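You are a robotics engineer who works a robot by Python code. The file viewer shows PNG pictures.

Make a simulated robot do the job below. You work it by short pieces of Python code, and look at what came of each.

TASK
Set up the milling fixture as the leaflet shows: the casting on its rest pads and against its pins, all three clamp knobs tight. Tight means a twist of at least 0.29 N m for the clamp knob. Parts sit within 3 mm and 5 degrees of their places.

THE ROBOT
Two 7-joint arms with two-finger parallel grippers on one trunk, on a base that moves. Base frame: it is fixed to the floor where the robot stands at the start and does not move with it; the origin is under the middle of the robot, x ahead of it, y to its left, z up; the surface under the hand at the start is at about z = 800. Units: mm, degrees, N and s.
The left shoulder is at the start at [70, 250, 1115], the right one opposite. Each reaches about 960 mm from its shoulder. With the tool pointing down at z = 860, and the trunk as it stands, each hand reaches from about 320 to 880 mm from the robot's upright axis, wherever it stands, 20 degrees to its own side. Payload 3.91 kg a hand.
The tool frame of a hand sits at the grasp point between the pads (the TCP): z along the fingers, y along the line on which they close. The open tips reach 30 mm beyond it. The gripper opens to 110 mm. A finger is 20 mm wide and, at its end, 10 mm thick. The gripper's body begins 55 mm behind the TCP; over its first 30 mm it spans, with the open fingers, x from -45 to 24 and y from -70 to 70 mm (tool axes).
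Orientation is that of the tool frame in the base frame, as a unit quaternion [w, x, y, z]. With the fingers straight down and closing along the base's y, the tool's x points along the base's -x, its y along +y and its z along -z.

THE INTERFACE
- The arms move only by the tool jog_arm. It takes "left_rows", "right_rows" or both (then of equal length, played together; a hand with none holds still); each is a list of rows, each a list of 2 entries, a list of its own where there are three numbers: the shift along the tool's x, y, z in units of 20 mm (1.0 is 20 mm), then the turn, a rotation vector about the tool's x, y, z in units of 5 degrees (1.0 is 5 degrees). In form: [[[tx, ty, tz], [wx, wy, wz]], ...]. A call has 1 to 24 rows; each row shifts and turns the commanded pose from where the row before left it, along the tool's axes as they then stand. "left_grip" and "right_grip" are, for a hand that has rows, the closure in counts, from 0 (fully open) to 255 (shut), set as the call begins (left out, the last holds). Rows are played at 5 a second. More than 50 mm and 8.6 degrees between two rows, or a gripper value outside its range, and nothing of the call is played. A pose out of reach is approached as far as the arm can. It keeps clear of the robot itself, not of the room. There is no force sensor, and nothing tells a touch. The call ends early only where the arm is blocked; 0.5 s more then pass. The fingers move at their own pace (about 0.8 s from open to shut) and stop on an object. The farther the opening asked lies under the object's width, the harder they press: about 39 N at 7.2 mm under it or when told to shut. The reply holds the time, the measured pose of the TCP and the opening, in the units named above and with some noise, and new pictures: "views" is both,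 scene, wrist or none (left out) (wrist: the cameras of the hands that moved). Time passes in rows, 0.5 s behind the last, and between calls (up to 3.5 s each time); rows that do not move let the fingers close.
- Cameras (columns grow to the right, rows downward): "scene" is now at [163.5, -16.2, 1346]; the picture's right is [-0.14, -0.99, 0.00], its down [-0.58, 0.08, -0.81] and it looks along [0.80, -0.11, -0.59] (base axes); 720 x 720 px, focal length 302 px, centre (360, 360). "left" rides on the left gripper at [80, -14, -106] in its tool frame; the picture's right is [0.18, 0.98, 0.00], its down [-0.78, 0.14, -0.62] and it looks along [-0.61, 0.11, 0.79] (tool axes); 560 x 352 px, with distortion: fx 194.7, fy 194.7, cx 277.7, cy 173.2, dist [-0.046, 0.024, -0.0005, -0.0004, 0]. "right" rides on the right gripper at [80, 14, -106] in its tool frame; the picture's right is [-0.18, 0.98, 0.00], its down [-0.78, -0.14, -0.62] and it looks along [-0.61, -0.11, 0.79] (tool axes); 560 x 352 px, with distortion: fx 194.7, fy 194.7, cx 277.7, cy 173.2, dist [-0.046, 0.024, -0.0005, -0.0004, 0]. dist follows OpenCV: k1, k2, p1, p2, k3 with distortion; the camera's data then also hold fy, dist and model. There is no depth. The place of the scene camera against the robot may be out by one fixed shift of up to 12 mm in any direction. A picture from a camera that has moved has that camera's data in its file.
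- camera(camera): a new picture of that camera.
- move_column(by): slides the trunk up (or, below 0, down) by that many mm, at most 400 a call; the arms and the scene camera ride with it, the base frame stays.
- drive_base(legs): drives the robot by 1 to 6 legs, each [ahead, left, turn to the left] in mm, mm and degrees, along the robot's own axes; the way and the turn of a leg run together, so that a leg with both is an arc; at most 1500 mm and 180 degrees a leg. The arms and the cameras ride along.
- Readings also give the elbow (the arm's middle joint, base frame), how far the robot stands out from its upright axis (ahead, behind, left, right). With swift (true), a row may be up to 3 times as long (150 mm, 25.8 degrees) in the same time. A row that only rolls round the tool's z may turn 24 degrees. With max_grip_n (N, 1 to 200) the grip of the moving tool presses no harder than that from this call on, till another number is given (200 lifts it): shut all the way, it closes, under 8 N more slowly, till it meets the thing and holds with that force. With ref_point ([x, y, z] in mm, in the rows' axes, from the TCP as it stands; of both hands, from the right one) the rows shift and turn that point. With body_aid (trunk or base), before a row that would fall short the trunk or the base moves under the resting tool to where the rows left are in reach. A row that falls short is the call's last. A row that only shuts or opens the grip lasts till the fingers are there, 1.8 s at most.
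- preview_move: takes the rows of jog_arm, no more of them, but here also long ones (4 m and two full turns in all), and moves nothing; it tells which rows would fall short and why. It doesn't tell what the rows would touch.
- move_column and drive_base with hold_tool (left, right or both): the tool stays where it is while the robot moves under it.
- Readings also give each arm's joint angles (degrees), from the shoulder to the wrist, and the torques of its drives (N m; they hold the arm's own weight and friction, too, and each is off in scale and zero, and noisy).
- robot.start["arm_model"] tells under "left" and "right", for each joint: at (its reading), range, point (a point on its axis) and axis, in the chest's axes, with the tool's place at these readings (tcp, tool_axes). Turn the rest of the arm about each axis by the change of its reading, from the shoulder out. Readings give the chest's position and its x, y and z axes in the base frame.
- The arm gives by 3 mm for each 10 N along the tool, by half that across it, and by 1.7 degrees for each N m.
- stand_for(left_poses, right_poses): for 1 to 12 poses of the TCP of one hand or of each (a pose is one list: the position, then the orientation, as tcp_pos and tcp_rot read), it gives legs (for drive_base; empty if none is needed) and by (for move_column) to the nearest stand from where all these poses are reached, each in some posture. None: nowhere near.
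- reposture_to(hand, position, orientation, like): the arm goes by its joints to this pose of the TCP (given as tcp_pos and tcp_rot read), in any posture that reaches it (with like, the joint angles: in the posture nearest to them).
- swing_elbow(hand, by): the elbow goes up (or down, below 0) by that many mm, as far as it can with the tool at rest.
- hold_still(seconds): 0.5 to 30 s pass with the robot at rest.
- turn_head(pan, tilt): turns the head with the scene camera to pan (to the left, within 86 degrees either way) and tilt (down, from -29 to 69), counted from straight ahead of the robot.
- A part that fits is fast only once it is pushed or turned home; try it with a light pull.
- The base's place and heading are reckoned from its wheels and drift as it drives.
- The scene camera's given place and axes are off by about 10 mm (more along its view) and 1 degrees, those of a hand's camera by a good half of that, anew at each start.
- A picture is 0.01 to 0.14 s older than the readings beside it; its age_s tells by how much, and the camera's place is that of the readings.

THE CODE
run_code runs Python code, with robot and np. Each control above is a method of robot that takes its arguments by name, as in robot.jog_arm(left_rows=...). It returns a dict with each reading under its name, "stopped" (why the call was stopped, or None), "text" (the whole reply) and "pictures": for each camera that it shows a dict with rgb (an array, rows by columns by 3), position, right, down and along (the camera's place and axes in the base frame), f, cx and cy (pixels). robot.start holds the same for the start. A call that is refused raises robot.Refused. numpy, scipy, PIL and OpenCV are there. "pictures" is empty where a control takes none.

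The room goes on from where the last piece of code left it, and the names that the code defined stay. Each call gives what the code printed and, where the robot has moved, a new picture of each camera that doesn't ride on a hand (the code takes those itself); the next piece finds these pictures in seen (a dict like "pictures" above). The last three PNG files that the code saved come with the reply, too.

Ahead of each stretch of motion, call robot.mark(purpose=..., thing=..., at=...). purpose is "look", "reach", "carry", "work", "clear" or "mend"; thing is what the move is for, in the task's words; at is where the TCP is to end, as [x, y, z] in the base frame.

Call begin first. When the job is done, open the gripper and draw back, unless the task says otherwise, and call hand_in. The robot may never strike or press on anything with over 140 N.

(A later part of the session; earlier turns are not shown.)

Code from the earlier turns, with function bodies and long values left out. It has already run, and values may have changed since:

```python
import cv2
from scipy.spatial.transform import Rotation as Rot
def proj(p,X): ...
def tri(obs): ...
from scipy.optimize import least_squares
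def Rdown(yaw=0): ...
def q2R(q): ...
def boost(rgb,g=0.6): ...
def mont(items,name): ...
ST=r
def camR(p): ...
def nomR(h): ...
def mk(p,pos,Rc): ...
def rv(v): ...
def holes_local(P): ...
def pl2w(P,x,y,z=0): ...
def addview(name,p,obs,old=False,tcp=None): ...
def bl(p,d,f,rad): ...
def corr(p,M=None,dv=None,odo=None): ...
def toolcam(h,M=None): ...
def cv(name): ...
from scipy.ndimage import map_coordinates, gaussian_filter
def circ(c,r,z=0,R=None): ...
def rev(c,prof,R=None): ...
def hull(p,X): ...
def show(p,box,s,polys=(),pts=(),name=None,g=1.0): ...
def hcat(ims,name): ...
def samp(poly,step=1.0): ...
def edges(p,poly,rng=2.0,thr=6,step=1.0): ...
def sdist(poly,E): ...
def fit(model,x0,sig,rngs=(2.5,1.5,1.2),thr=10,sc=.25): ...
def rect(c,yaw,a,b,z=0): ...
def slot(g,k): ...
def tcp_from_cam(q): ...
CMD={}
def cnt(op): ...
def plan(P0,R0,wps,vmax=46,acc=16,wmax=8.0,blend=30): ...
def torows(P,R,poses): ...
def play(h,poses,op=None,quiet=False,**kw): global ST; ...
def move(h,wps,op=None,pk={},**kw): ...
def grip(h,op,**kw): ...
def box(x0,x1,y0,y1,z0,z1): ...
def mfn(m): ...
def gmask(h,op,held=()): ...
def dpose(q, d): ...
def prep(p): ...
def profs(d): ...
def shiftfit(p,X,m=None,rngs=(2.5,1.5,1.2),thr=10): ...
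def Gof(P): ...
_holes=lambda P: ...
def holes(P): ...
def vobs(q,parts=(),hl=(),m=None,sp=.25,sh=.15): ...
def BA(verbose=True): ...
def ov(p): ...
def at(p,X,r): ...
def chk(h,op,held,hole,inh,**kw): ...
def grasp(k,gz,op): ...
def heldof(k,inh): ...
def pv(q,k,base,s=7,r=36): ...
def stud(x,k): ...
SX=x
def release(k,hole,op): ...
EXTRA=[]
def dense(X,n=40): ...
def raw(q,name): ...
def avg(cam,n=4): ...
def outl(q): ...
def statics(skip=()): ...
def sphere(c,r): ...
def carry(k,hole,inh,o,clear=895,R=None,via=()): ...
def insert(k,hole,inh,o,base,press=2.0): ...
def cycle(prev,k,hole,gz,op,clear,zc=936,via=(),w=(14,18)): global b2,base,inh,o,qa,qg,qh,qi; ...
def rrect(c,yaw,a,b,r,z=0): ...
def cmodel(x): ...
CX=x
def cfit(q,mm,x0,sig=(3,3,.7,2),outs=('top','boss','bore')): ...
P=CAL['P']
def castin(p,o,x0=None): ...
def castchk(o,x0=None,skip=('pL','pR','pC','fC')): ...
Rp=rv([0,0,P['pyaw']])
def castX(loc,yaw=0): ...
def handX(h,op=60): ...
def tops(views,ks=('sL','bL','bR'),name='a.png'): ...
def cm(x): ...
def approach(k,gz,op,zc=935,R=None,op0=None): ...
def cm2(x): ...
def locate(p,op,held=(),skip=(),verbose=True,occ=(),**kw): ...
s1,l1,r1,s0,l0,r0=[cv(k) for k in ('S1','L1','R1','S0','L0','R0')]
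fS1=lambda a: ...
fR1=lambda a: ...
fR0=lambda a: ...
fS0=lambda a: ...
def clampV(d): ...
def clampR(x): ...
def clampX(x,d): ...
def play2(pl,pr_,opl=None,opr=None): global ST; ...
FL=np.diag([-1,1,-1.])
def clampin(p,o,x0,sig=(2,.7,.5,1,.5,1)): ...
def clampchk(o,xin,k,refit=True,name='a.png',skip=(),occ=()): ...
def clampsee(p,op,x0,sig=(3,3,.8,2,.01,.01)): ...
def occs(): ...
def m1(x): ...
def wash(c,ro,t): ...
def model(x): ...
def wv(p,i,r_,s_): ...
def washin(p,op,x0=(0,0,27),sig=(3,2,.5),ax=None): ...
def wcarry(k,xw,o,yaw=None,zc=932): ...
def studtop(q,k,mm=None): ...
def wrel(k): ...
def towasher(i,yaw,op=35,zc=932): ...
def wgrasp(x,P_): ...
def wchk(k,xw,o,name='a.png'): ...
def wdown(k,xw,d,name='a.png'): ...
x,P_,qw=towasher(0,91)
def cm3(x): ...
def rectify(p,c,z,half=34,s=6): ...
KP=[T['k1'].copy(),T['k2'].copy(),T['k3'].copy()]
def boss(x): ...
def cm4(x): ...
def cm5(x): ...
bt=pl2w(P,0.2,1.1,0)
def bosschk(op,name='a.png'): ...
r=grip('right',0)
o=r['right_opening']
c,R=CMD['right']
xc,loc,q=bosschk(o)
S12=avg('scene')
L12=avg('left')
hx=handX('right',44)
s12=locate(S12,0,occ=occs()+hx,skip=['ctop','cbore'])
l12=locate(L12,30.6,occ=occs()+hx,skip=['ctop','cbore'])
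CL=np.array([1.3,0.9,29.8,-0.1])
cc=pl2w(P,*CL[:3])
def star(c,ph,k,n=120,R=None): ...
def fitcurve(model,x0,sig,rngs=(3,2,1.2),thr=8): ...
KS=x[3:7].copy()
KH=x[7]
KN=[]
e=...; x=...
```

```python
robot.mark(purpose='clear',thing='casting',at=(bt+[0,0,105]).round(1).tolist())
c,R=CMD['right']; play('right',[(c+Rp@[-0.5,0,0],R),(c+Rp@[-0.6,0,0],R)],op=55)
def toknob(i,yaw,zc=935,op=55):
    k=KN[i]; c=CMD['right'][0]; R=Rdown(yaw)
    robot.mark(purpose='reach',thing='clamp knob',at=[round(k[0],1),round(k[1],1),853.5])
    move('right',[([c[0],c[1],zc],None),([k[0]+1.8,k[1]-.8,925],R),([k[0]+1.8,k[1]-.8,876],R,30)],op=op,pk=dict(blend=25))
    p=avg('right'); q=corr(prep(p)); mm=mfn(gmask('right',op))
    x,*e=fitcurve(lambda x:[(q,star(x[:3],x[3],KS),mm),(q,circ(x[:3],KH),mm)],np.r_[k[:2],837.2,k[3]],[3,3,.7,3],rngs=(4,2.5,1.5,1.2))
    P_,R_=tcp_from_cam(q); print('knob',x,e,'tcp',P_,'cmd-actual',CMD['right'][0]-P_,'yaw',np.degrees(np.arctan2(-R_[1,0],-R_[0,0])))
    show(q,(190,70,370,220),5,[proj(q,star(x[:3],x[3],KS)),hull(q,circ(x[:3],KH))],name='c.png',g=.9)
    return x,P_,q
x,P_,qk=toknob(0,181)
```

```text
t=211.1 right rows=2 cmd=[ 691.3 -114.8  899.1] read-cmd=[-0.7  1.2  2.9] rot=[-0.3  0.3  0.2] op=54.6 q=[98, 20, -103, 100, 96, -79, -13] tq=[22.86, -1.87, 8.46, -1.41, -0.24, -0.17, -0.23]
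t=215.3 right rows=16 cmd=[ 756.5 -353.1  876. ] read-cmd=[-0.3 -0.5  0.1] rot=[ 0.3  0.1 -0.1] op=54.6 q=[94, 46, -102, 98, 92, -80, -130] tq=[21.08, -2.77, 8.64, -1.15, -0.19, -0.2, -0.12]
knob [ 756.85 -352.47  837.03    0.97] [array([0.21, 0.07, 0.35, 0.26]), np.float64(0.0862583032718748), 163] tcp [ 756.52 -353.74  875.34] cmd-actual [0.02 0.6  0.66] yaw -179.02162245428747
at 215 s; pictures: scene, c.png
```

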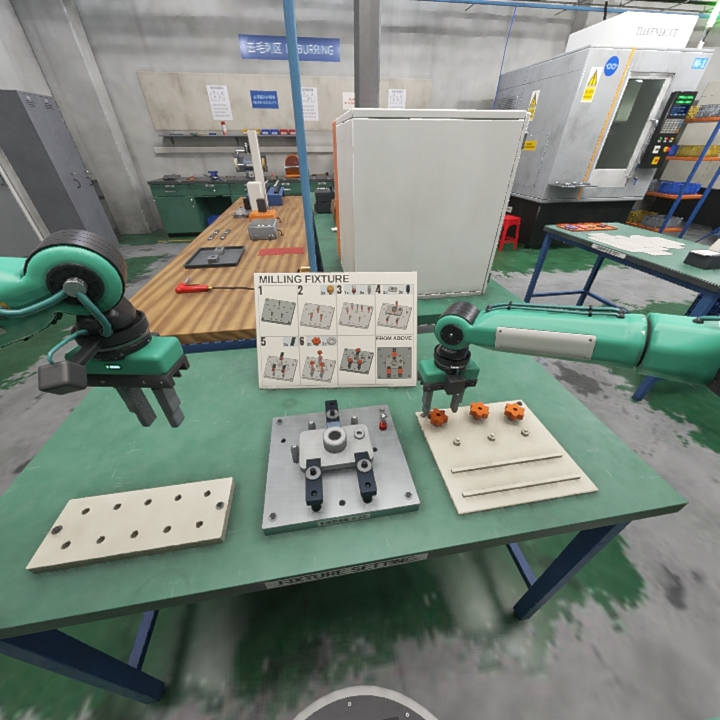

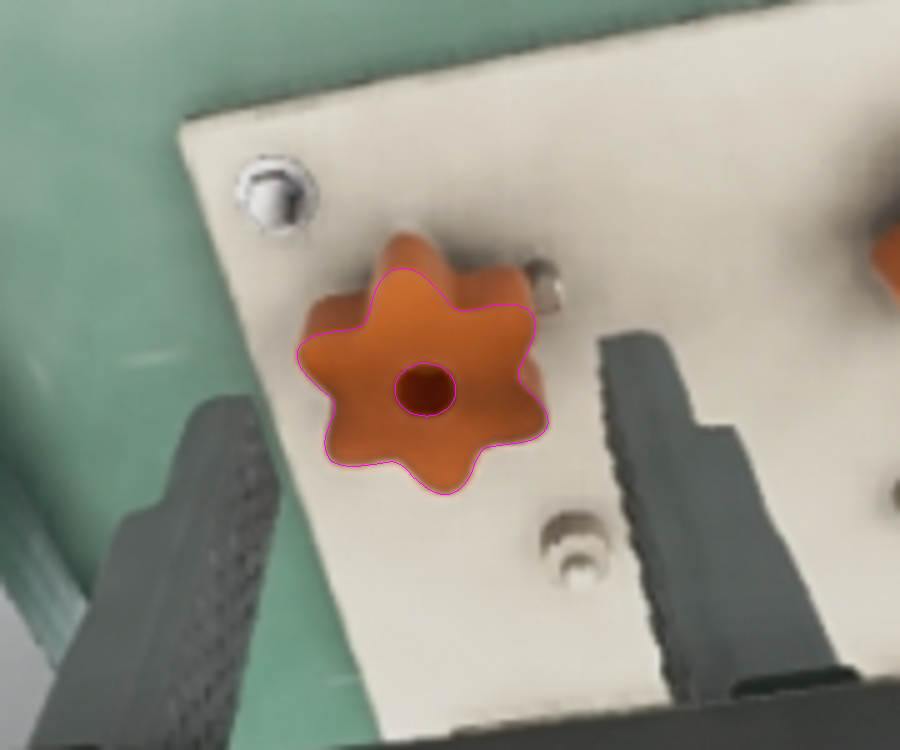

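```python
def knobin(p,op,x0,sig=(2,1,1,3)):
    """knob top centre in the tool frame, and its lobe angle"""
    tc=prep(mk(p,toolcam('right')['position'],camR(toolcam('right')))); mm=mfn(cv2.erode(gmask('right',op),np.ones((3,3),np.uint8)))
    x,*e=fitcurve(lambda x:[(tc,star(x[:3],x[3],KS,R=FL),mm),(tc,circ(x[:3],KH),None)],x0,sig,rngs=(3,2,1.2)); print('knob in tool',x,e)
    return x,show(tc,(215,105,335,215),5,[proj(tc,star(x[:3],x[3],KS,R=FL)),hull(tc,circ(x[:3],KH))],g=.9)
def kgrasp(x,P_):
    c,R=CMD['right']; g=c+(x[:3]+[0,0,16]-P_)
    move('right',[(g+[0,0,15],R,10),(g,R,9)],op=55,pk=dict(blend=3))
    r=grip('right',0); o=r['right_opening']; assert 35<o<43,o
    xk,im=knobin(avg('right'),o,[0,0,16,0]); im.save('b.png'); return xk,o
KNOBS={}
def koccs(): return occs()+[rev(stud(SX,k),[(23,48),(23,z)]) for k,z in KNOBS.items()]
def kchk(k,xk,name='a.png',sig=(1,1,.5,2)):
    o=ST['right_opening']; p=avg('right'); xk,im=knobin(p,o,xk,sig)
    q=locate(p,o,[rev(xk[:3],[(23,0),(23,16),(11,30)])],occ=koccs()); P_,R_=tcp_from_cam(q)
    top=P_+R_@xk[:3]-stud(SX,k); bot=P_+R_@(xk[:3]+[0,0,30])-stud(SX,k)
    print('knob top',top,'bottom',bot,'cmd-actual',CMD['right'][0]-P_)
    if name: hcat([show(q,(80,0,480,240),2.4,outl(q),g=.75),im],name)
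    return xk,bot,q
def kcarry(k,xk,yaw=None,zc=946):
    s=stud(SX,k); c,R0_=CMD['right']; R=R0_ if yaw is None else Rdown(yaw)
    robot.mark(purpose='carry',thing='clamp knob',at=(s+[0,0,102]).round(1).tolist())
    t=s+[0,0,92.8]-R@xk[:3]+[0.8,-0.3,-1.8]
    move('right',[(c+[0,0,14],R0_,12),([c[0],c[1],zc],R0_),([t[0],t[1],zc],R),(t,R,15)],op=0,pk=dict(blend=25,vmax=42))
    return kchk(k,xk)
xk,o=kgrasp(x,P_)
xk,bot,q=kcarry('R',xk)
L13=avg('left'); S13=avg('scene'); hx=handX('right',40)
l13=locate(L13,30.6,occ=occs()+hx); s13=locate(S13,0,occ=occs()+hx)
def side(k,bot,views,name):
    s=stud(SX,k); b=s+bot
    hcat([show(v,at(v,s+[0,0,62],r_),s_,[hull(v,rev(b,[(10,0),(10,14)])),hull(v,rev(s,[(4.4,48),(4.4,58)])),hull(v,circ(b+[0,0,30],22.5))],g=.7) for v,r_,s_ in views],name)
side('R',bot,[(l13,45,7),(s13,30,10)],'d.png')
```

```text
t=216.5 right rows=4 cmd=[ 756.9 -351.9  853.7] read-cmd=[-1.   1.6  1.8] rot=[ 0.3  0.1 -0.1] op=54.6 q=[92, 46, -103, 97, 90, -78, -130] tq=[20.85, -2.53, 9.07, -0.92, -0.29, -0.11, -0.16]
t=217.6 right rows=1 cmd=[ 756.9 -351.9  853.7] read-cmd=[-1.   1.6  1.7] rot=[0.2 0.3 0. ] op=40.2 q=[92, 46, -103, 97, 90, -78, -130] tq=[22.05, -2.0, 8.96, -0.61, -0.19, -0.1, -0.19]
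knob in tool [-0.14 -0.01 17.62  0.4 ] [array([0.32, 0.08, 0.44, 0.34]), np.float64(0.16136035270774463), 112]
t=221.1 right rows=12 cmd=[ 623.4 -163.4  933. ] read-cmd=[-0.5 -0.7  0.8] rot=[-0.   0.1 -0.1] op=40.2 q=[100, 29, -99, 116, 96, -82, -95] tq=[20.34, -1.73, 8.38, -1.58, -0.21, -0.18, -0.24]
knob in tool [-0.18  0.08 17.63  0.2 ] [array([0.25, 0.09, 0.35, 0.39]), np.float64(0.0939203525777341), 105]
locate n=621 objs=11 med=0.28 d [ 0.35 -0.05  0.97  0.15 -0.03 -0.03] sd [0.16 0.13 0.21]
knob top [ 0.22 -1.13 92.57] bottom [ 0.12 -1.04 62.57] cmd-actual [ 0.47  0.79 -1.58]
locate n=874 objs=19 med=0.20 d [ 0.05  0.21  1.34  0.06 -0.06  0.07] sd [0.33 0.23 0.15]
locate n=714 objs=15 med=0.17 d [ 0.1   0.04  0.25  0.05 -0.01 -0.02] sd [0.59 0.56 0.52]
at 221 s; pictures: scene, b.png, a.png, d.png
```

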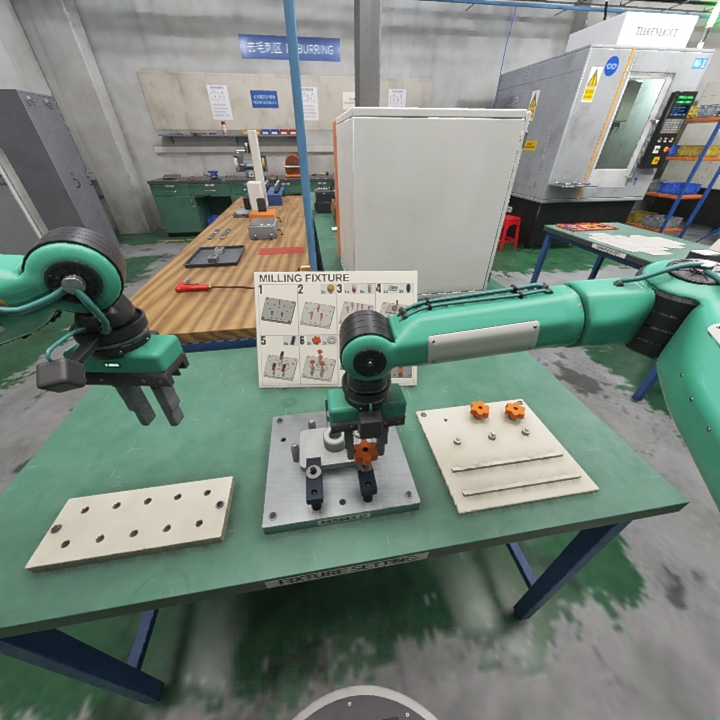

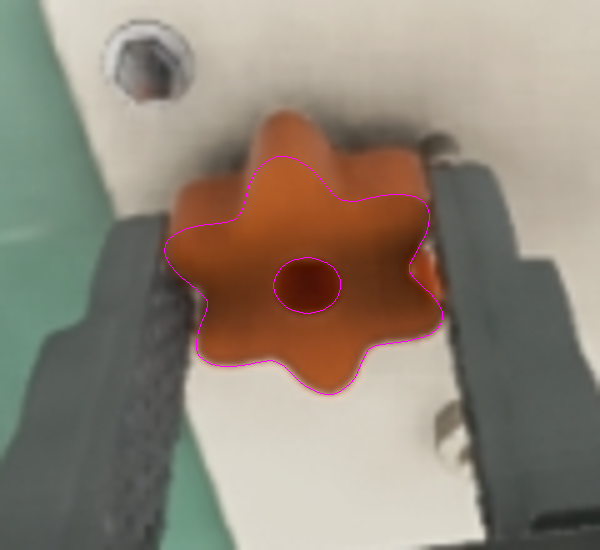

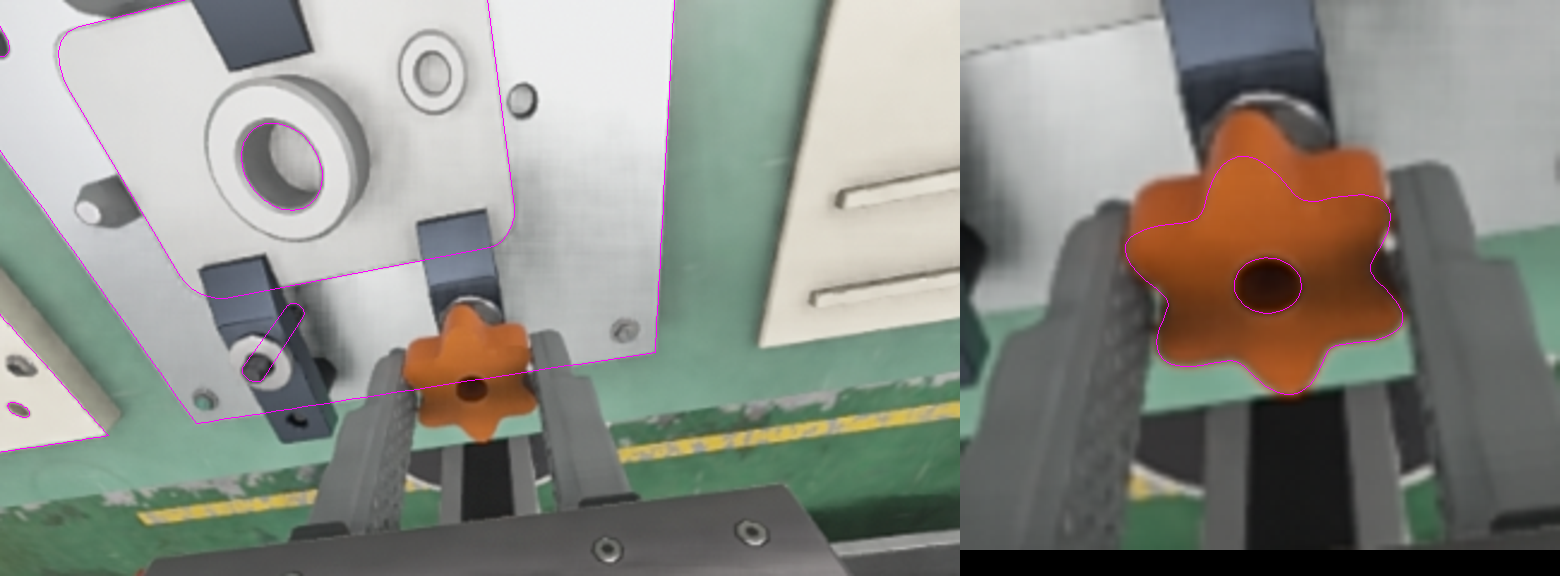

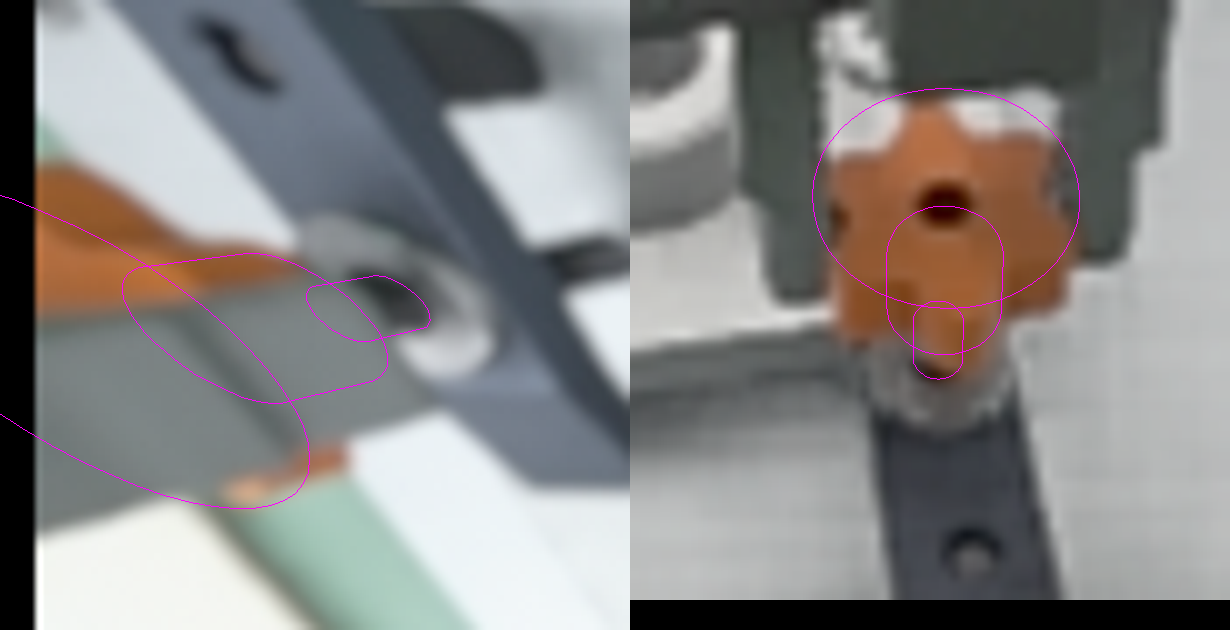

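```python
s=stud(SX,'R'); P_,R_=tcp_from_cam(q); top=P_+R_@xk[:3]
sf=shiftfit(s13,circ(top,KH)); u=proj(s13,top)[0]+sf[:2]
Xt,e=tri([(s13,*u),(q,*proj(q,top)[0])]); print('two-view top',Xt-s,e,top-s)
dd=.5*(Xt-top); b=bot+dd
c,R=CMD['right']
move('right',[(c+[-b[0],-b[1],-2],R,6),(c+[-b[0],-b[1],53.5-b[2]],R,4)],op=0,pk=dict(blend=1))
xk,bot,q=kchk('R',xk)
```

```text
two-view top [-0.78 -0.87 91.1 ] [np.float64(0.1), np.float64(0.1)] [ 0.22 -1.13 92.57]
t=222.0 right rows=3 cmd=[ 623.7 -162.5  924.7] read-cmd=[-0.  -0.1  3.2] rot=[ 0.   0.  -0.1] op=40.2 q=[100, 29, -100, 116, 95, -82, -95] tq=[19.21, -2.52, 6.83, -0.5, 0.49, -0.45, -0.15]
knob in tool [-0.1   0.1  17.65  0.06] [array([0.24, 0.08, 0.34, 0.35]), np.float64(0.07558857682516949), 101]
locate n=625 objs=11 med=0.30 d [ 0.41  0.96  0.43  0.14 -0.   -0.05] sd [0.16 0.12 0.2 ]
knob top [ 0.9  -0.48 85.83] bottom [ 0.88 -0.38 55.83] cmd-actual [ 0.32  1.03 -3.2 ]
at 222 s; pictures: scene, a.png
```

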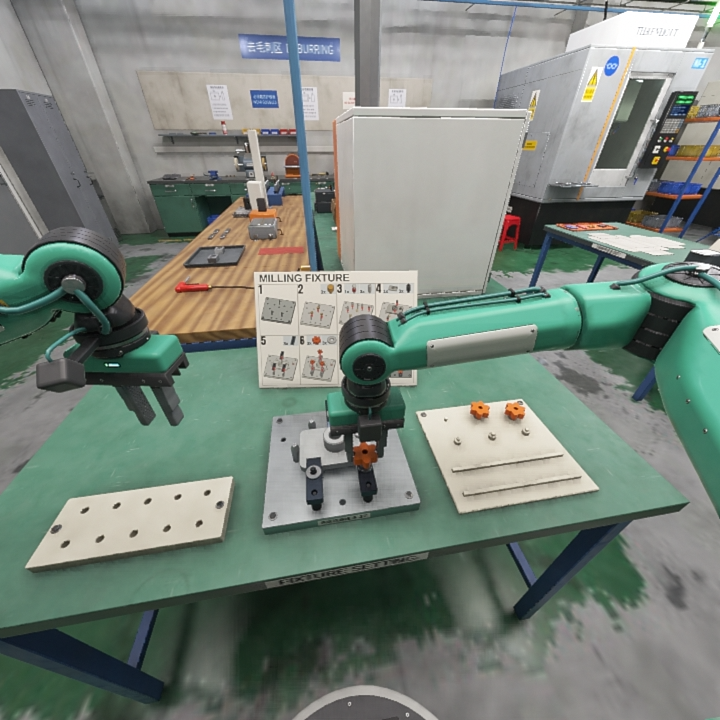

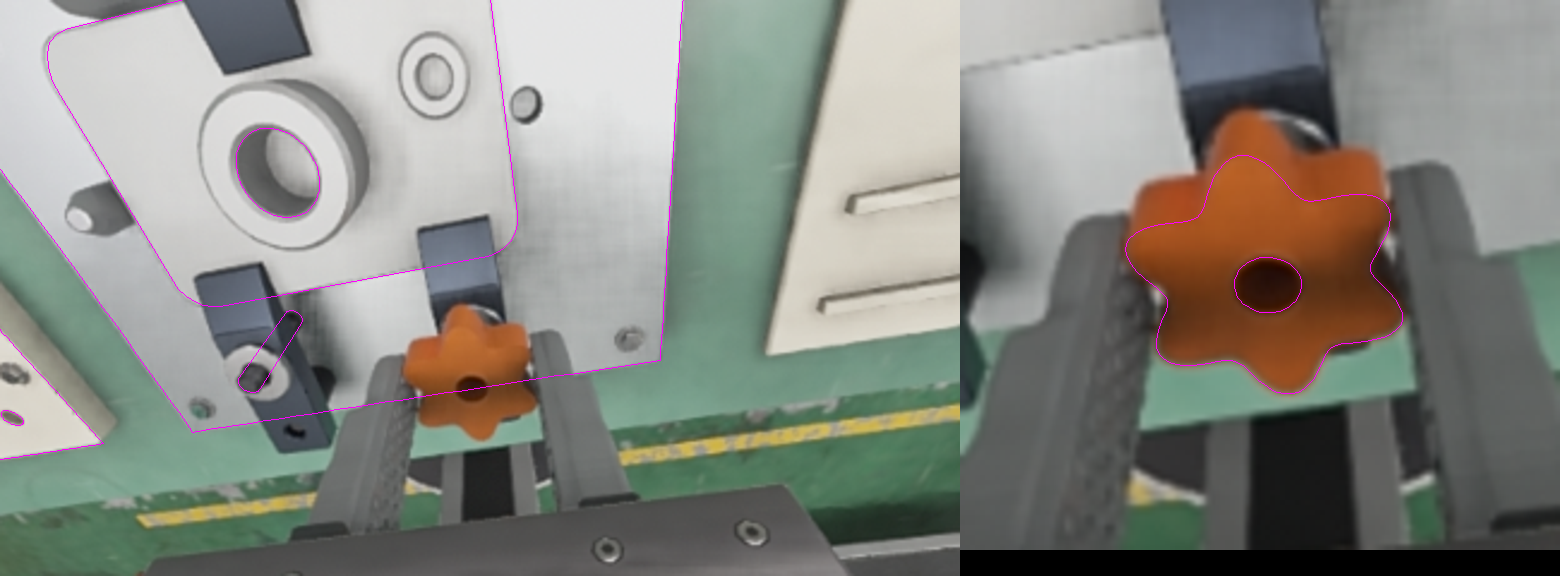

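```python
robot.mark(purpose='work',thing='clamp knob',at=(s+[0,0,96]).round(1).tolist())
def rollposes(c,R,ang,vmax=22,acc=9):
    n=1
    while True:
        v=np.minimum(np.minimum(acc*(np.arange(n)+1),acc*(n-np.arange(n))),vmax)
        if v.sum()>=abs(ang): break
        n+=1
    a=np.cumsum(v*ang/v.sum()); return [(c.copy(),R@rv([0,0,t])) for t in a]
def yawof(R): return np.degrees(np.arctan2(-R[1,0],-R[0,0]))
def twist():
    r=ST; R=q2R(r['right_tcp_rot']); e=np.degrees(Rot.from_matrix(CMD['right'][1].T@R).as_rotvec())[2]
    print('   q7',r['right_joint angles'][6],'tq7',r['right_joint torques'][6],'lag %.2f'%(-e),'op',r['right_opening'])
c,R=CMD['right']; c2=c+[-0.3,0.2,-1.5]
play('right',[(c2,R)]+rollposes(c2,R,240),op=0); twist()
xk,bot,q=kchk('R',xk)
```

```text
t=225.2 right rows=14 cmd=[ 623.4 -162.3  923.2] read-cmd=[-1.1  0.4  3.9] rot=[0.  0.  0.3] op=40.2 q=[107, 28, -108, 116, 99, -74, 144] tq=[19.02, -2.38, 6.07, -1.4, -0.15, -0.34, -0.12]
   q7 143.9 tq7 -0.12 lag 0.33 op 40.2
knob in tool [-0.15  0.07 17.8   0.1 ] [array([0.21, 0.07, 0.31, 0.28]), np.float64(0.06992121832459686), 127]
locate n=403 objs=6 med=0.22 d [-1.06  0.27  0.19  0.03  0.16  0.  ] sd [0.17 0.18 0.22]
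knob top [-0.22  0.54 84.19] bottom [-0.27  0.56 54.19] cmd-actual [ 1.34  0.18 -3.21]
at 225 s; pictures: scene, a.png
```

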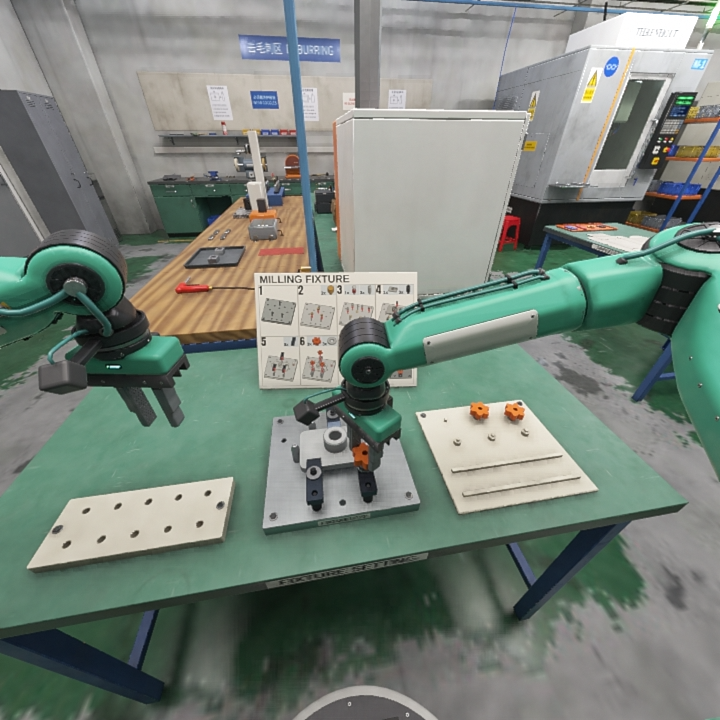

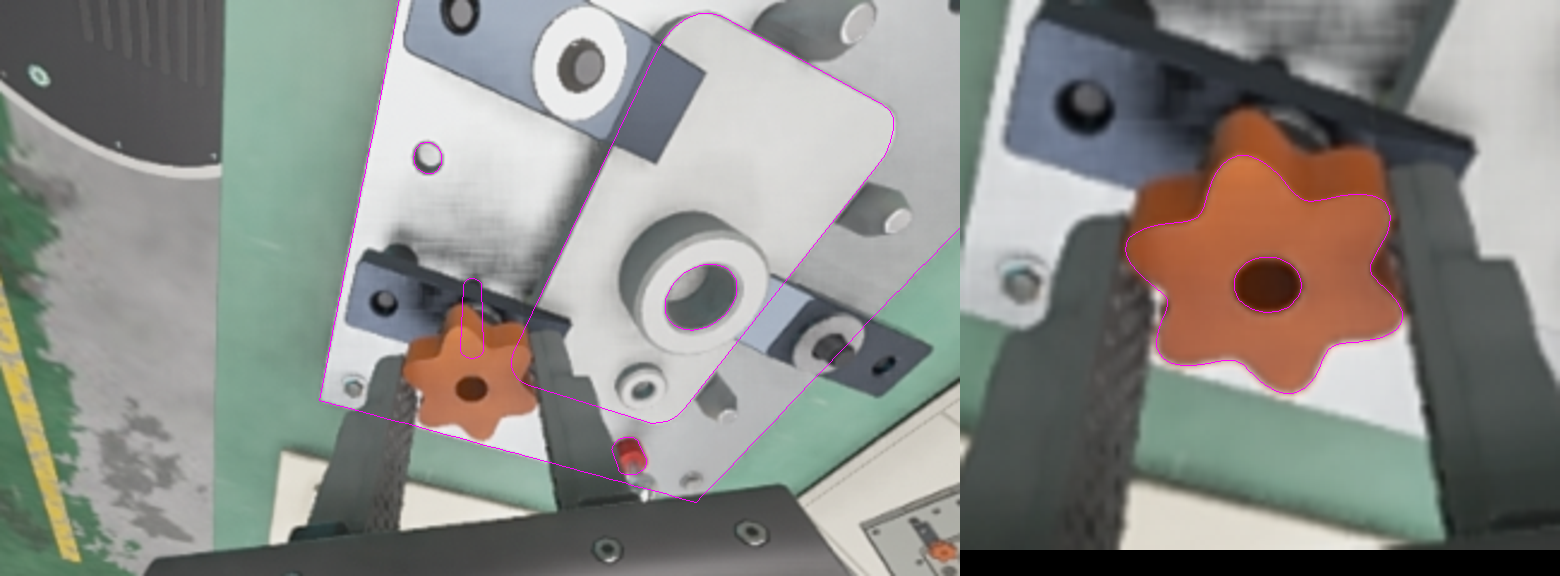

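```python
c,R=CMD['right']
play('right',[(c+[0,0,2],R),(c+[0,0,4],R)],op=0); twist()
xk,bot,q=kchk('R',xk)
```

```text
t=225.9 right rows=2 cmd=[ 623.4 -162.3  927.2] read-cmd=[-1.   0.4 -0.1] rot=[0.  0.  0.2] op=40.2 q=[107, 28, -108, 116, 99, -74, 144] tq=[22.53, 0.27, 8.81, -2.92, -0.48, -0.73, -0.23]
   q7 144.0 tq7 -0.23 lag 0.18 op 40.2
knob in tool [-0.19  0.06 17.86  0.11] [array([0.21, 0.07, 0.31, 0.28]), np.float64(0.07125861588686594), 127]
locate n=400 objs=6 med=0.23 d [-0.99  0.12  0.21  0.04  0.13 -0.05] sd [0.17 0.18 0.22]
knob top [-0.18  0.39 84.2 ] bottom [-0.25  0.43 54.2 ] cmd-actual [1.31 0.3  0.72]
at 226 s; pictures: scene, a.png
```

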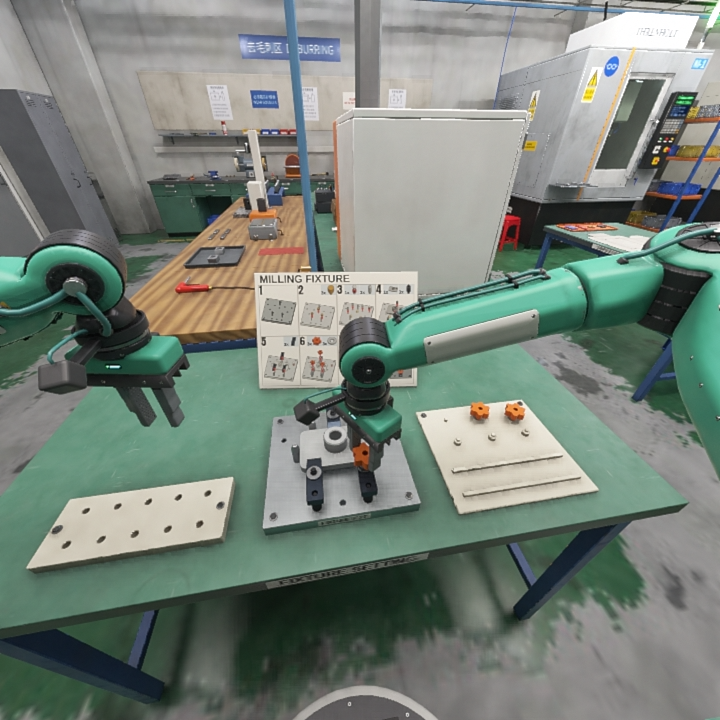

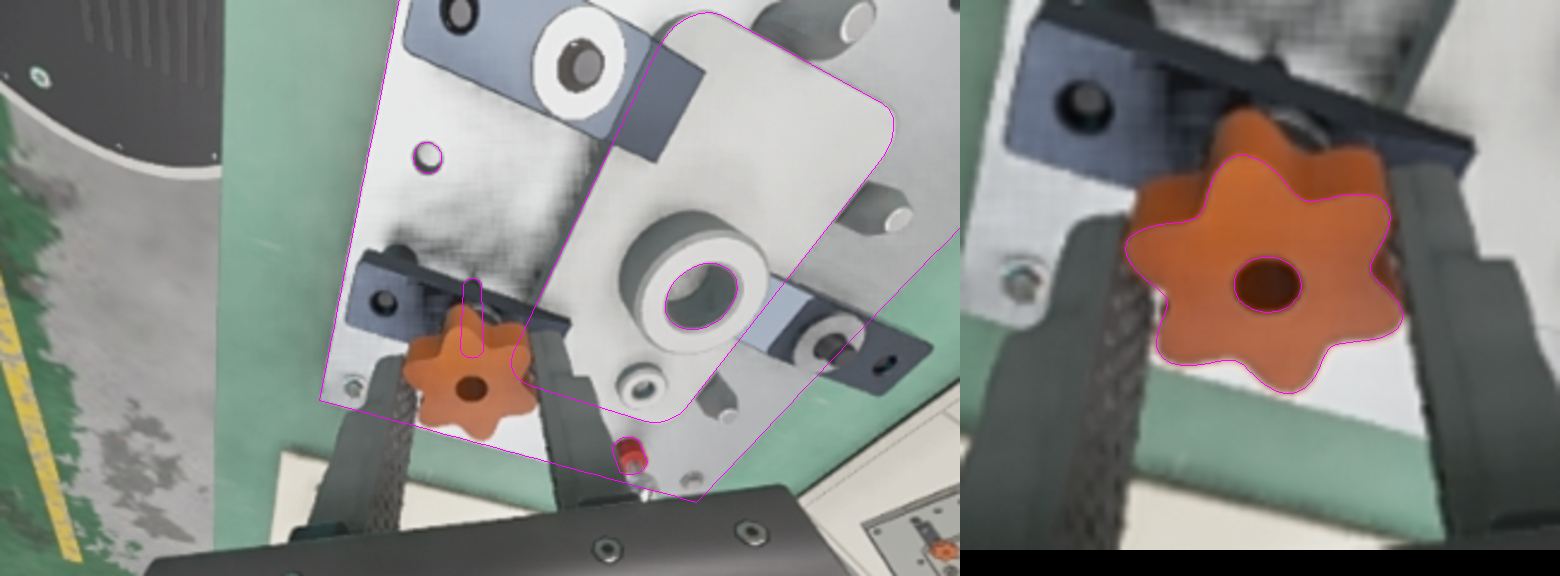

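```python
def rewind(ang,dz=0,dxy=(0,0)):
    c,R=CMD['right']; c2=c+[dxy[0],dxy[1],dz]
    return play('right',[(c,R),(c2,R)]+rollposes(c2,R,-ang,vmax=23.5,acc=12),op=55)
def stroke(ang,dz=-1.0):
    c,R=CMD['right']; c2=c+[0,0,dz]
    r=play('right',[(c,R),(c2,R)]+rollposes(c2,R,ang),op=0); twist(); return r
rewind(300,dz=-3.6,dxy=(-0.2,0))
xk,bot,q=kchk('R',xk,name='b.png',sig=(1.5,1.5,1.5,5))
assert abs(xk[3])<6 and np.abs(xk[:2]).max()<2
stroke(300,dz=-1.2)
xk,bot,q=kchk('R',np.r_[0,0,xk[2],0])
```

```text
t=229.8 right rows=16 cmd=[ 623.2 -162.3  923.6] read-cmd=[-1.   0.3  3.1] rot=[0.  0.  0.3] op=54.1 q=[97, 29, -98, 116, 93, -84, -155] tq=[20.99, -1.35, 8.45, -0.58, -0.26, -0.1, -0.07]
knob in tool [ 0.92  1.15 16.66  0.14] [array([0.21, 0.06, 0.31, 0.23]), np.float64(0.09110285691322739), 164]
locate n=207 objs=4 med=0.14 d [-1.53 -0.11 -0.07  0.02  0.13 -0.06] sd [0.15 0.16 0.21]
knob top [ 0.92  0.52 84.73] bottom [ 0.91  0.54 54.73] cmd-actual [ 1.35  0.55 -2.22]
t=234.0 right rows=18 cmd=[ 623.2 -162.3  922.4] read-cmd=[-0.3 -0.9  2.9] rot=[ 0.1 -0.2  0.3] op=39.9 q=[106, 28, -108, 116, 98, -75, 144] tq=[20.39, -2.21, 7.96, -1.56, 0.17, -0.38, -0.1]
   q7 144.1 tq7 -0.1 lag 0.33 op 39.9
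knob in tool [ 0.77  0.09 16.99  0.14] [array([0.21, 0.07, 0.31, 0.28]), np.float64(0.06898514084651186), 123]
locate n=394 objs=6 med=0.26 d [-0.76 -1.52  0.45  0.03  0.12 -0.04] sd [0.16 0.18 0.22]
knob top [-0.32  0.8  83.18] bottom [-0.28  0.84 53.18] cmd-actual [ 0.84  0.72 -2.19]
at 234 s; pictures: scene, b.png, a.png
```

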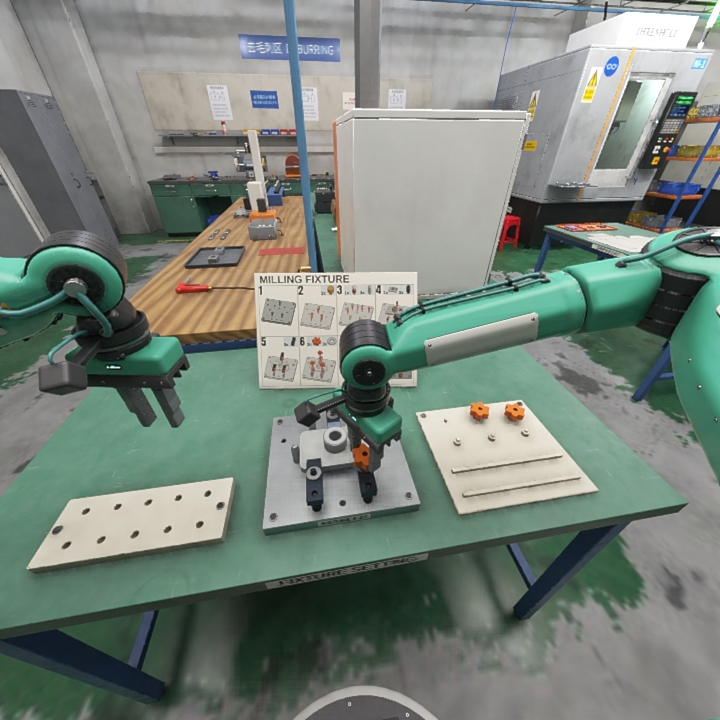

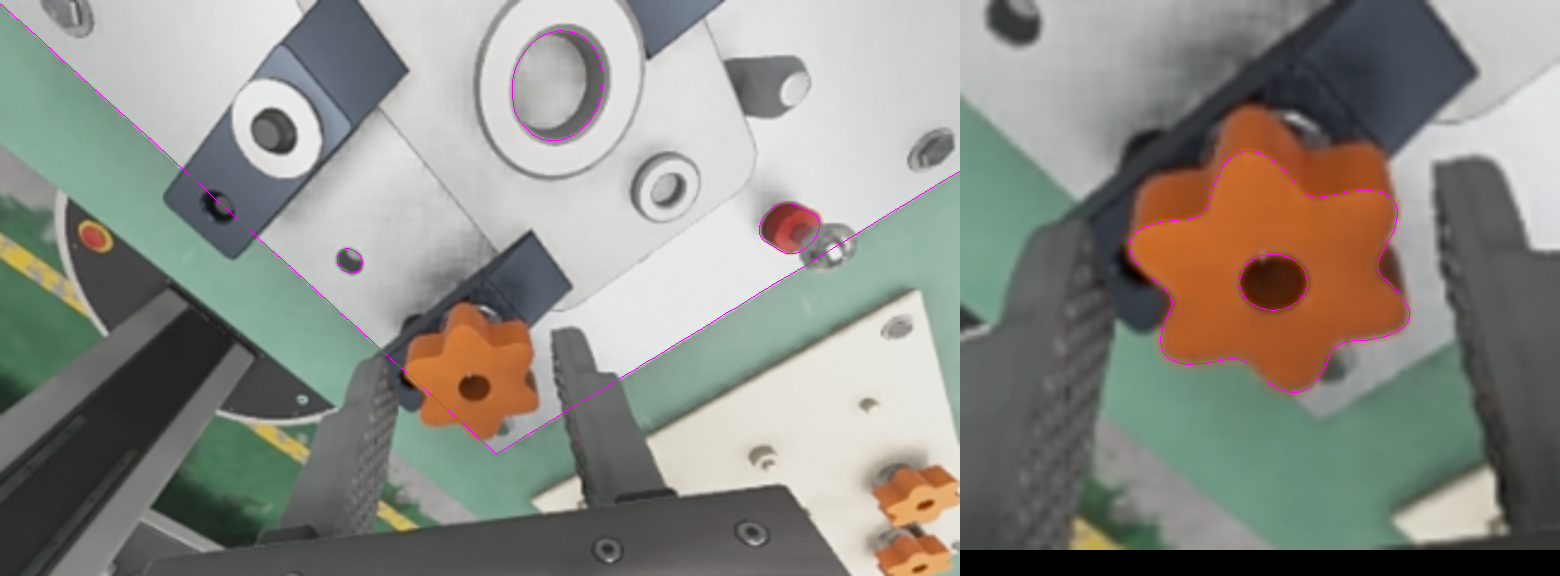

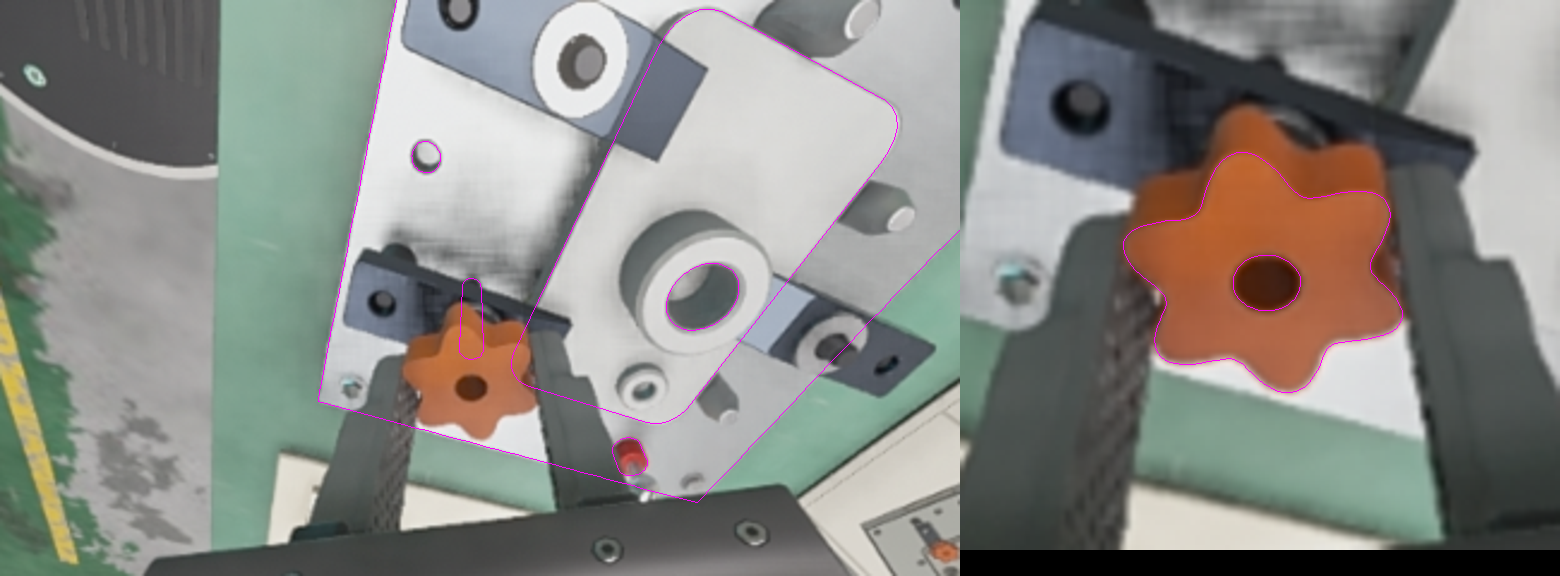

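```python
for i in range(2):
    rewind(300,dz=0,dxy=(0.3,0.3) if i==0 else (0,0))
    stroke(300,dz=-1.2)
    xk,bot,q=kchk('R',np.r_[0,0,17.3,0],sig=(1.5,1,1,3))
    assert ST['right_joint torques'][6]<0.05 and abs(xk[3])<3
L14=avg('left'); S14=avg('scene'); hx=handX('right',40)
l14=locate(L14,30.6,occ=occs()+hx); s14=locate(S14,0,occ=occs()+hx)
hcat([show(l14,at(l14,s+[0,0,55],40),8,g=.7),show(s14,at(s14,s+[0,0,60],28),10,g=.7)],'d.png')
P_,R_=tcp_from_cam(q); top=P_+R_@xk[:3]
sf=shiftfit(s14,circ(top,KH)); print(sf)
if sf is not None: print(tri([(s14,*(proj(s14,top)[0]+sf[:2])),(q,*proj(q,top)[0])])[0]-s)
```

```text
t=237.9 right rows=16 cmd=[ 623.5 -162.   922.4] read-cmd=[-0.6  1.2  1.7] rot=[0.2 0.3 0.3] op=54.7 q=[98, 29, -98, 116, 94, -83, -155] tq=[20.31, -2.01, 8.47, -1.79, -0.26, -0.04, -0.11]
t=242.1 right rows=18 cmd=[ 623.5 -162.   921.2] read-cmd=[-2.1  0.7  1.9] rot=[0.3 0.1 0.3] op=40.0 q=[106, 28, -107, 116, 98, -75, 144] tq=[20.14, -1.19, 7.1, -2.19, -0.47, -0.38, -0.18]
   q7 144.0 tq7 -0.18 lag 0.33 op 40.0
knob in tool [-0.03  0.13 17.05  0.11] [array([0.26, 0.07, 0.38, 0.29]), np.float64(0.07155513381788883), 123]
locate n=404 objs=7 med=0.23 d [0.09 0.67 1.17 0.02 0.11 0.1 ] sd [0.16 0.16 0.21]
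knob top [-0.36  0.69 81.75] bottom [-0.4   0.85 51.75] cmd-actual [ 1.58  0.55 -2.02]
t=246.0 right rows=16 cmd=[ 623.5 -162.   921.2] read-cmd=[-1.6  0.5  2. ] rot=[-0.  -0.2  0.6] op=55.0 q=[97, 29, -98, 116, 94, -83, -155] tq=[19.97, -1.5, 8.66, -0.94, -0.26, -0.07, -0.17]
t=250.4 right rows=18 cmd=[ 623.5 -162.   920. ] read-cmd=[-1.7 -0.3  1.9] rot=[-0.1  0.1  0.1] op=40.3 q=[105, 28, -107, 116, 98, -76, 144] tq=[19.99, -2.97, 8.02, -1.63, 0.02, 0.42, -0.16]
   q7 144.4 tq7 -0.16 lag 0.08 op 40.3
knob in tool [ 0.8   0.08 17.31 -0.22] [array([0.25, 0.07, 0.37, 0.28]), np.float64(0.07664252312500866), 127]
locate n=396 objs=6 med=0.27 d [0.43 0.75 0.87 0.06 0.05 0.  ] sd [0.16 0.17 0.21]
knob top [-0.36  0.71 80.48] bottom [-0.4   0.69 50.48] cmd-actual [ 1.11  1.09 -2.21]
locate n=878 objs=20 med=0.20 d [ 0.75  1.73  0.54  0.1  -0.1   0.08] sd [0.32 0.23 0.15]
locate n=676 objs=15 med=0.17 d [-0.14  0.07  0.43  0.05 -0.02 -0.02] sd [0.62 0.56 0.53]
[ 0.27  0.16 -0.35]
[-0.17  0.21 79.7 ]
at 250 s; pictures: scene, a.png, d.png
```

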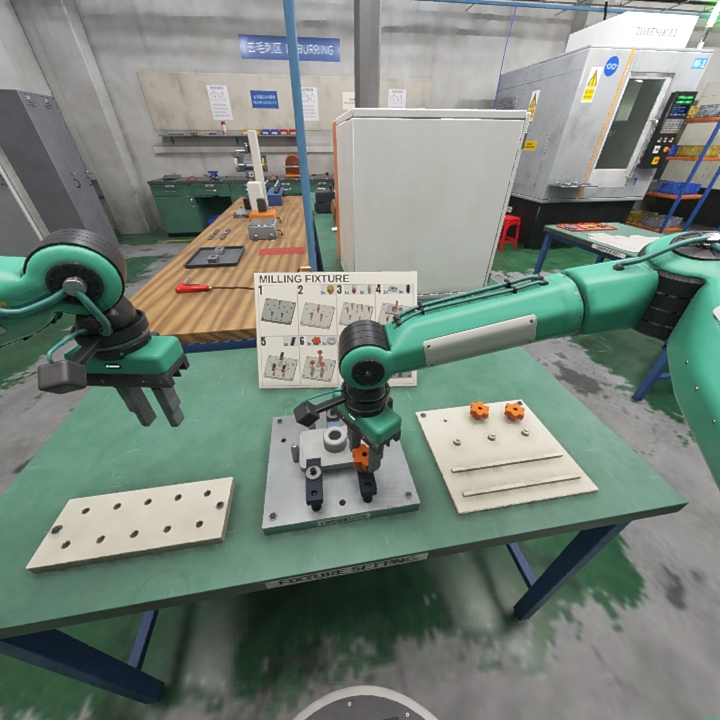

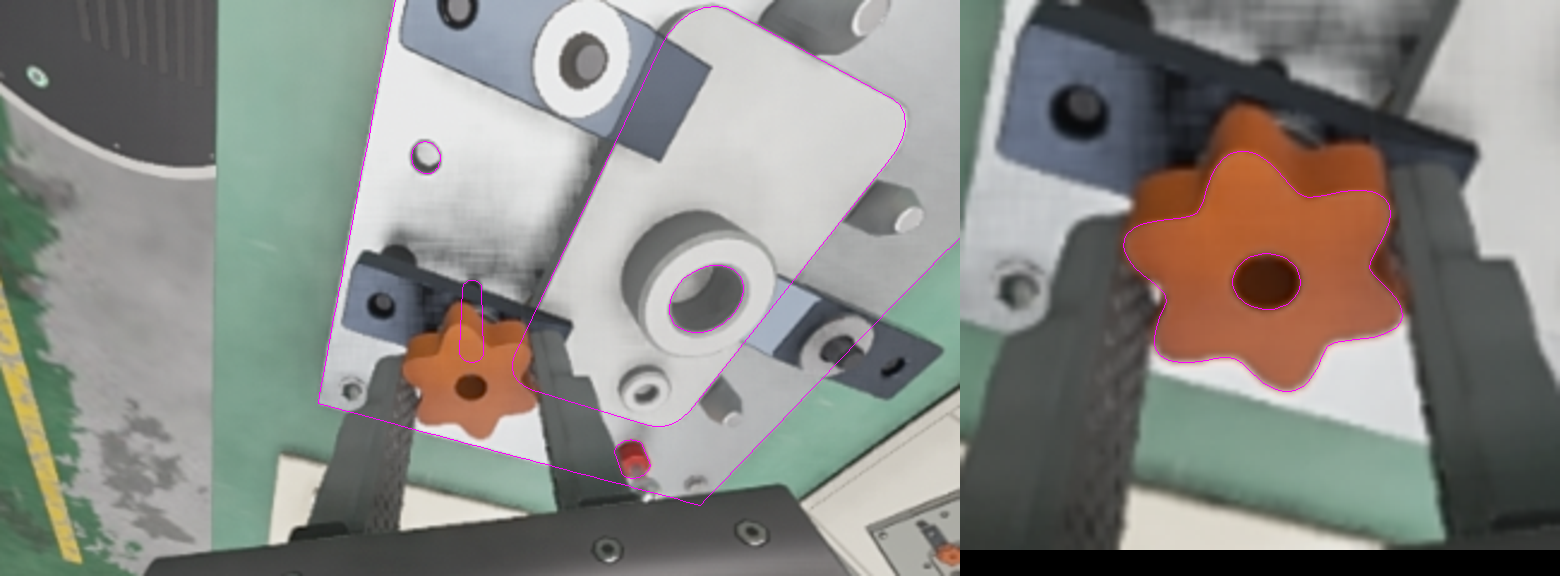

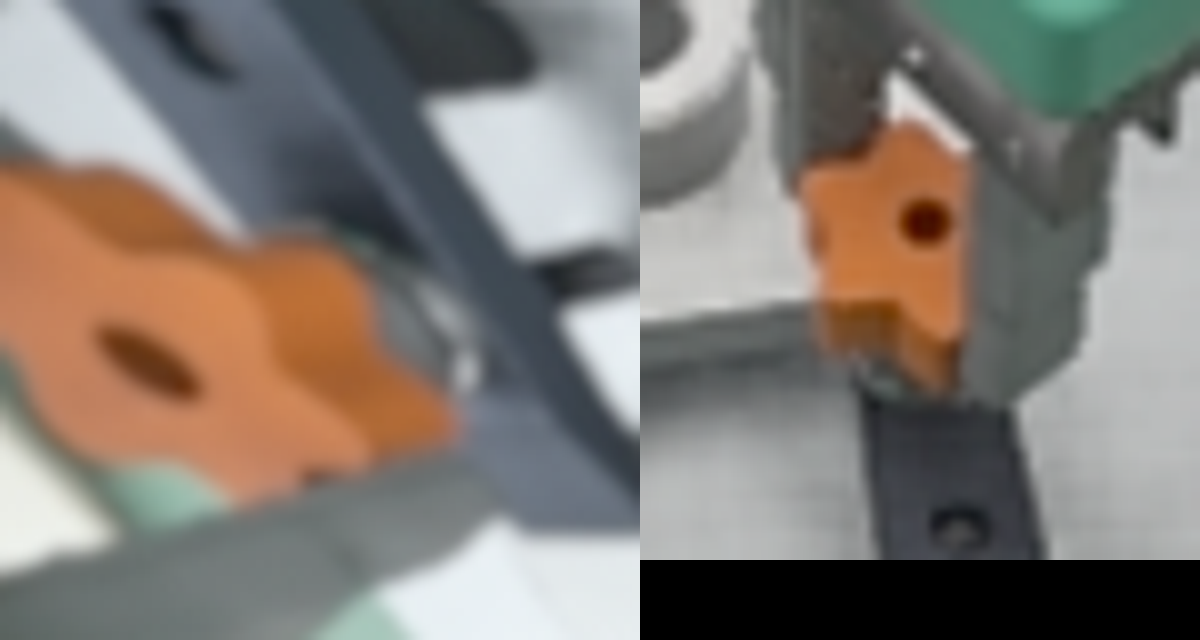

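```python
rewind(300)
c,R=CMD['right']; c2=c+[0,0,-0.6]
play('right',[(c,R),(c2,R)]+rollposes(c2,R,150),op=0,max_grip_n=28); twist()
TOT=1140+150; used=150
def turn(a):
    c,R=CMD['right']; play('right',rollposes(c,R,a,vmax=15,acc=10),op=0,quiet=True); twist()
    return ST['right_joint torques'][6]+0.16
t=ST['right_joint torques'][6]+0.16
while t<0.13 and used<300 and ST['right_opening']<41:
    t=turn(30); used+=30; TOT+=30; print(TOT)
xk,bot,q=kchk('R',np.r_[0,0,17.3,0],sig=(1.5,1,1,8))
```

```text
t=254.3 right rows=16 cmd=[ 623.5 -162.   920. ] read-cmd=[-0.4  0.   1.1] rot=[-0.   0.3  0.6] op=54.1 q=[97, 29, -98, 116, 94, -83, -156] tq=[20.65, -1.36, 8.54, -0.35, -0.25, -0.05, -0.19]
t=257.5 right rows=11 cmd=[ 623.5 -162.   919.4] read-cmd=[-1.4 -2.1  1.4] rot=[ 0.2 -0.2  0.1] op=40.1 q=[101, 29, -102, 116, 95, -80, -5] tq=[20.59, -3.12, 8.79, -1.6, -0.11, 0.63, -0.1]
   q7 -5.1 tq7 -0.1 lag 0.13 op 40.1
   q7 24.7 tq7 -0.15 lag 0.44 op 40.1
1320
   q7 54.8 tq7 -0.19 lag 0.21 op 40.1
1350
   q7 84.7 tq7 -0.17 lag 0.26 op 40.1
1380
   q7 114.3 tq7 -0.1 lag 0.40 op 40.1
1410
   q7 144.1 tq7 -0.08 lag 0.33 op 40.1
1440
knob in tool [-0.03 -0.   17.15 -0.38] [array([0.26, 0.07, 0.38, 0.29]), np.float64(0.07451277818939692), 125]
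locate n=402 objs=6 med=0.22 d [-0.43 -0.05 -0.08  0.01  0.08  0.02] sd [0.16 0.17 0.21]
knob top [-0.26  0.87 79.11] bottom [-0.46  0.8  49.11] cmd-actual [ 1.29  0.16 -1.28]
at 262 s; pictures: scene, a.png
```

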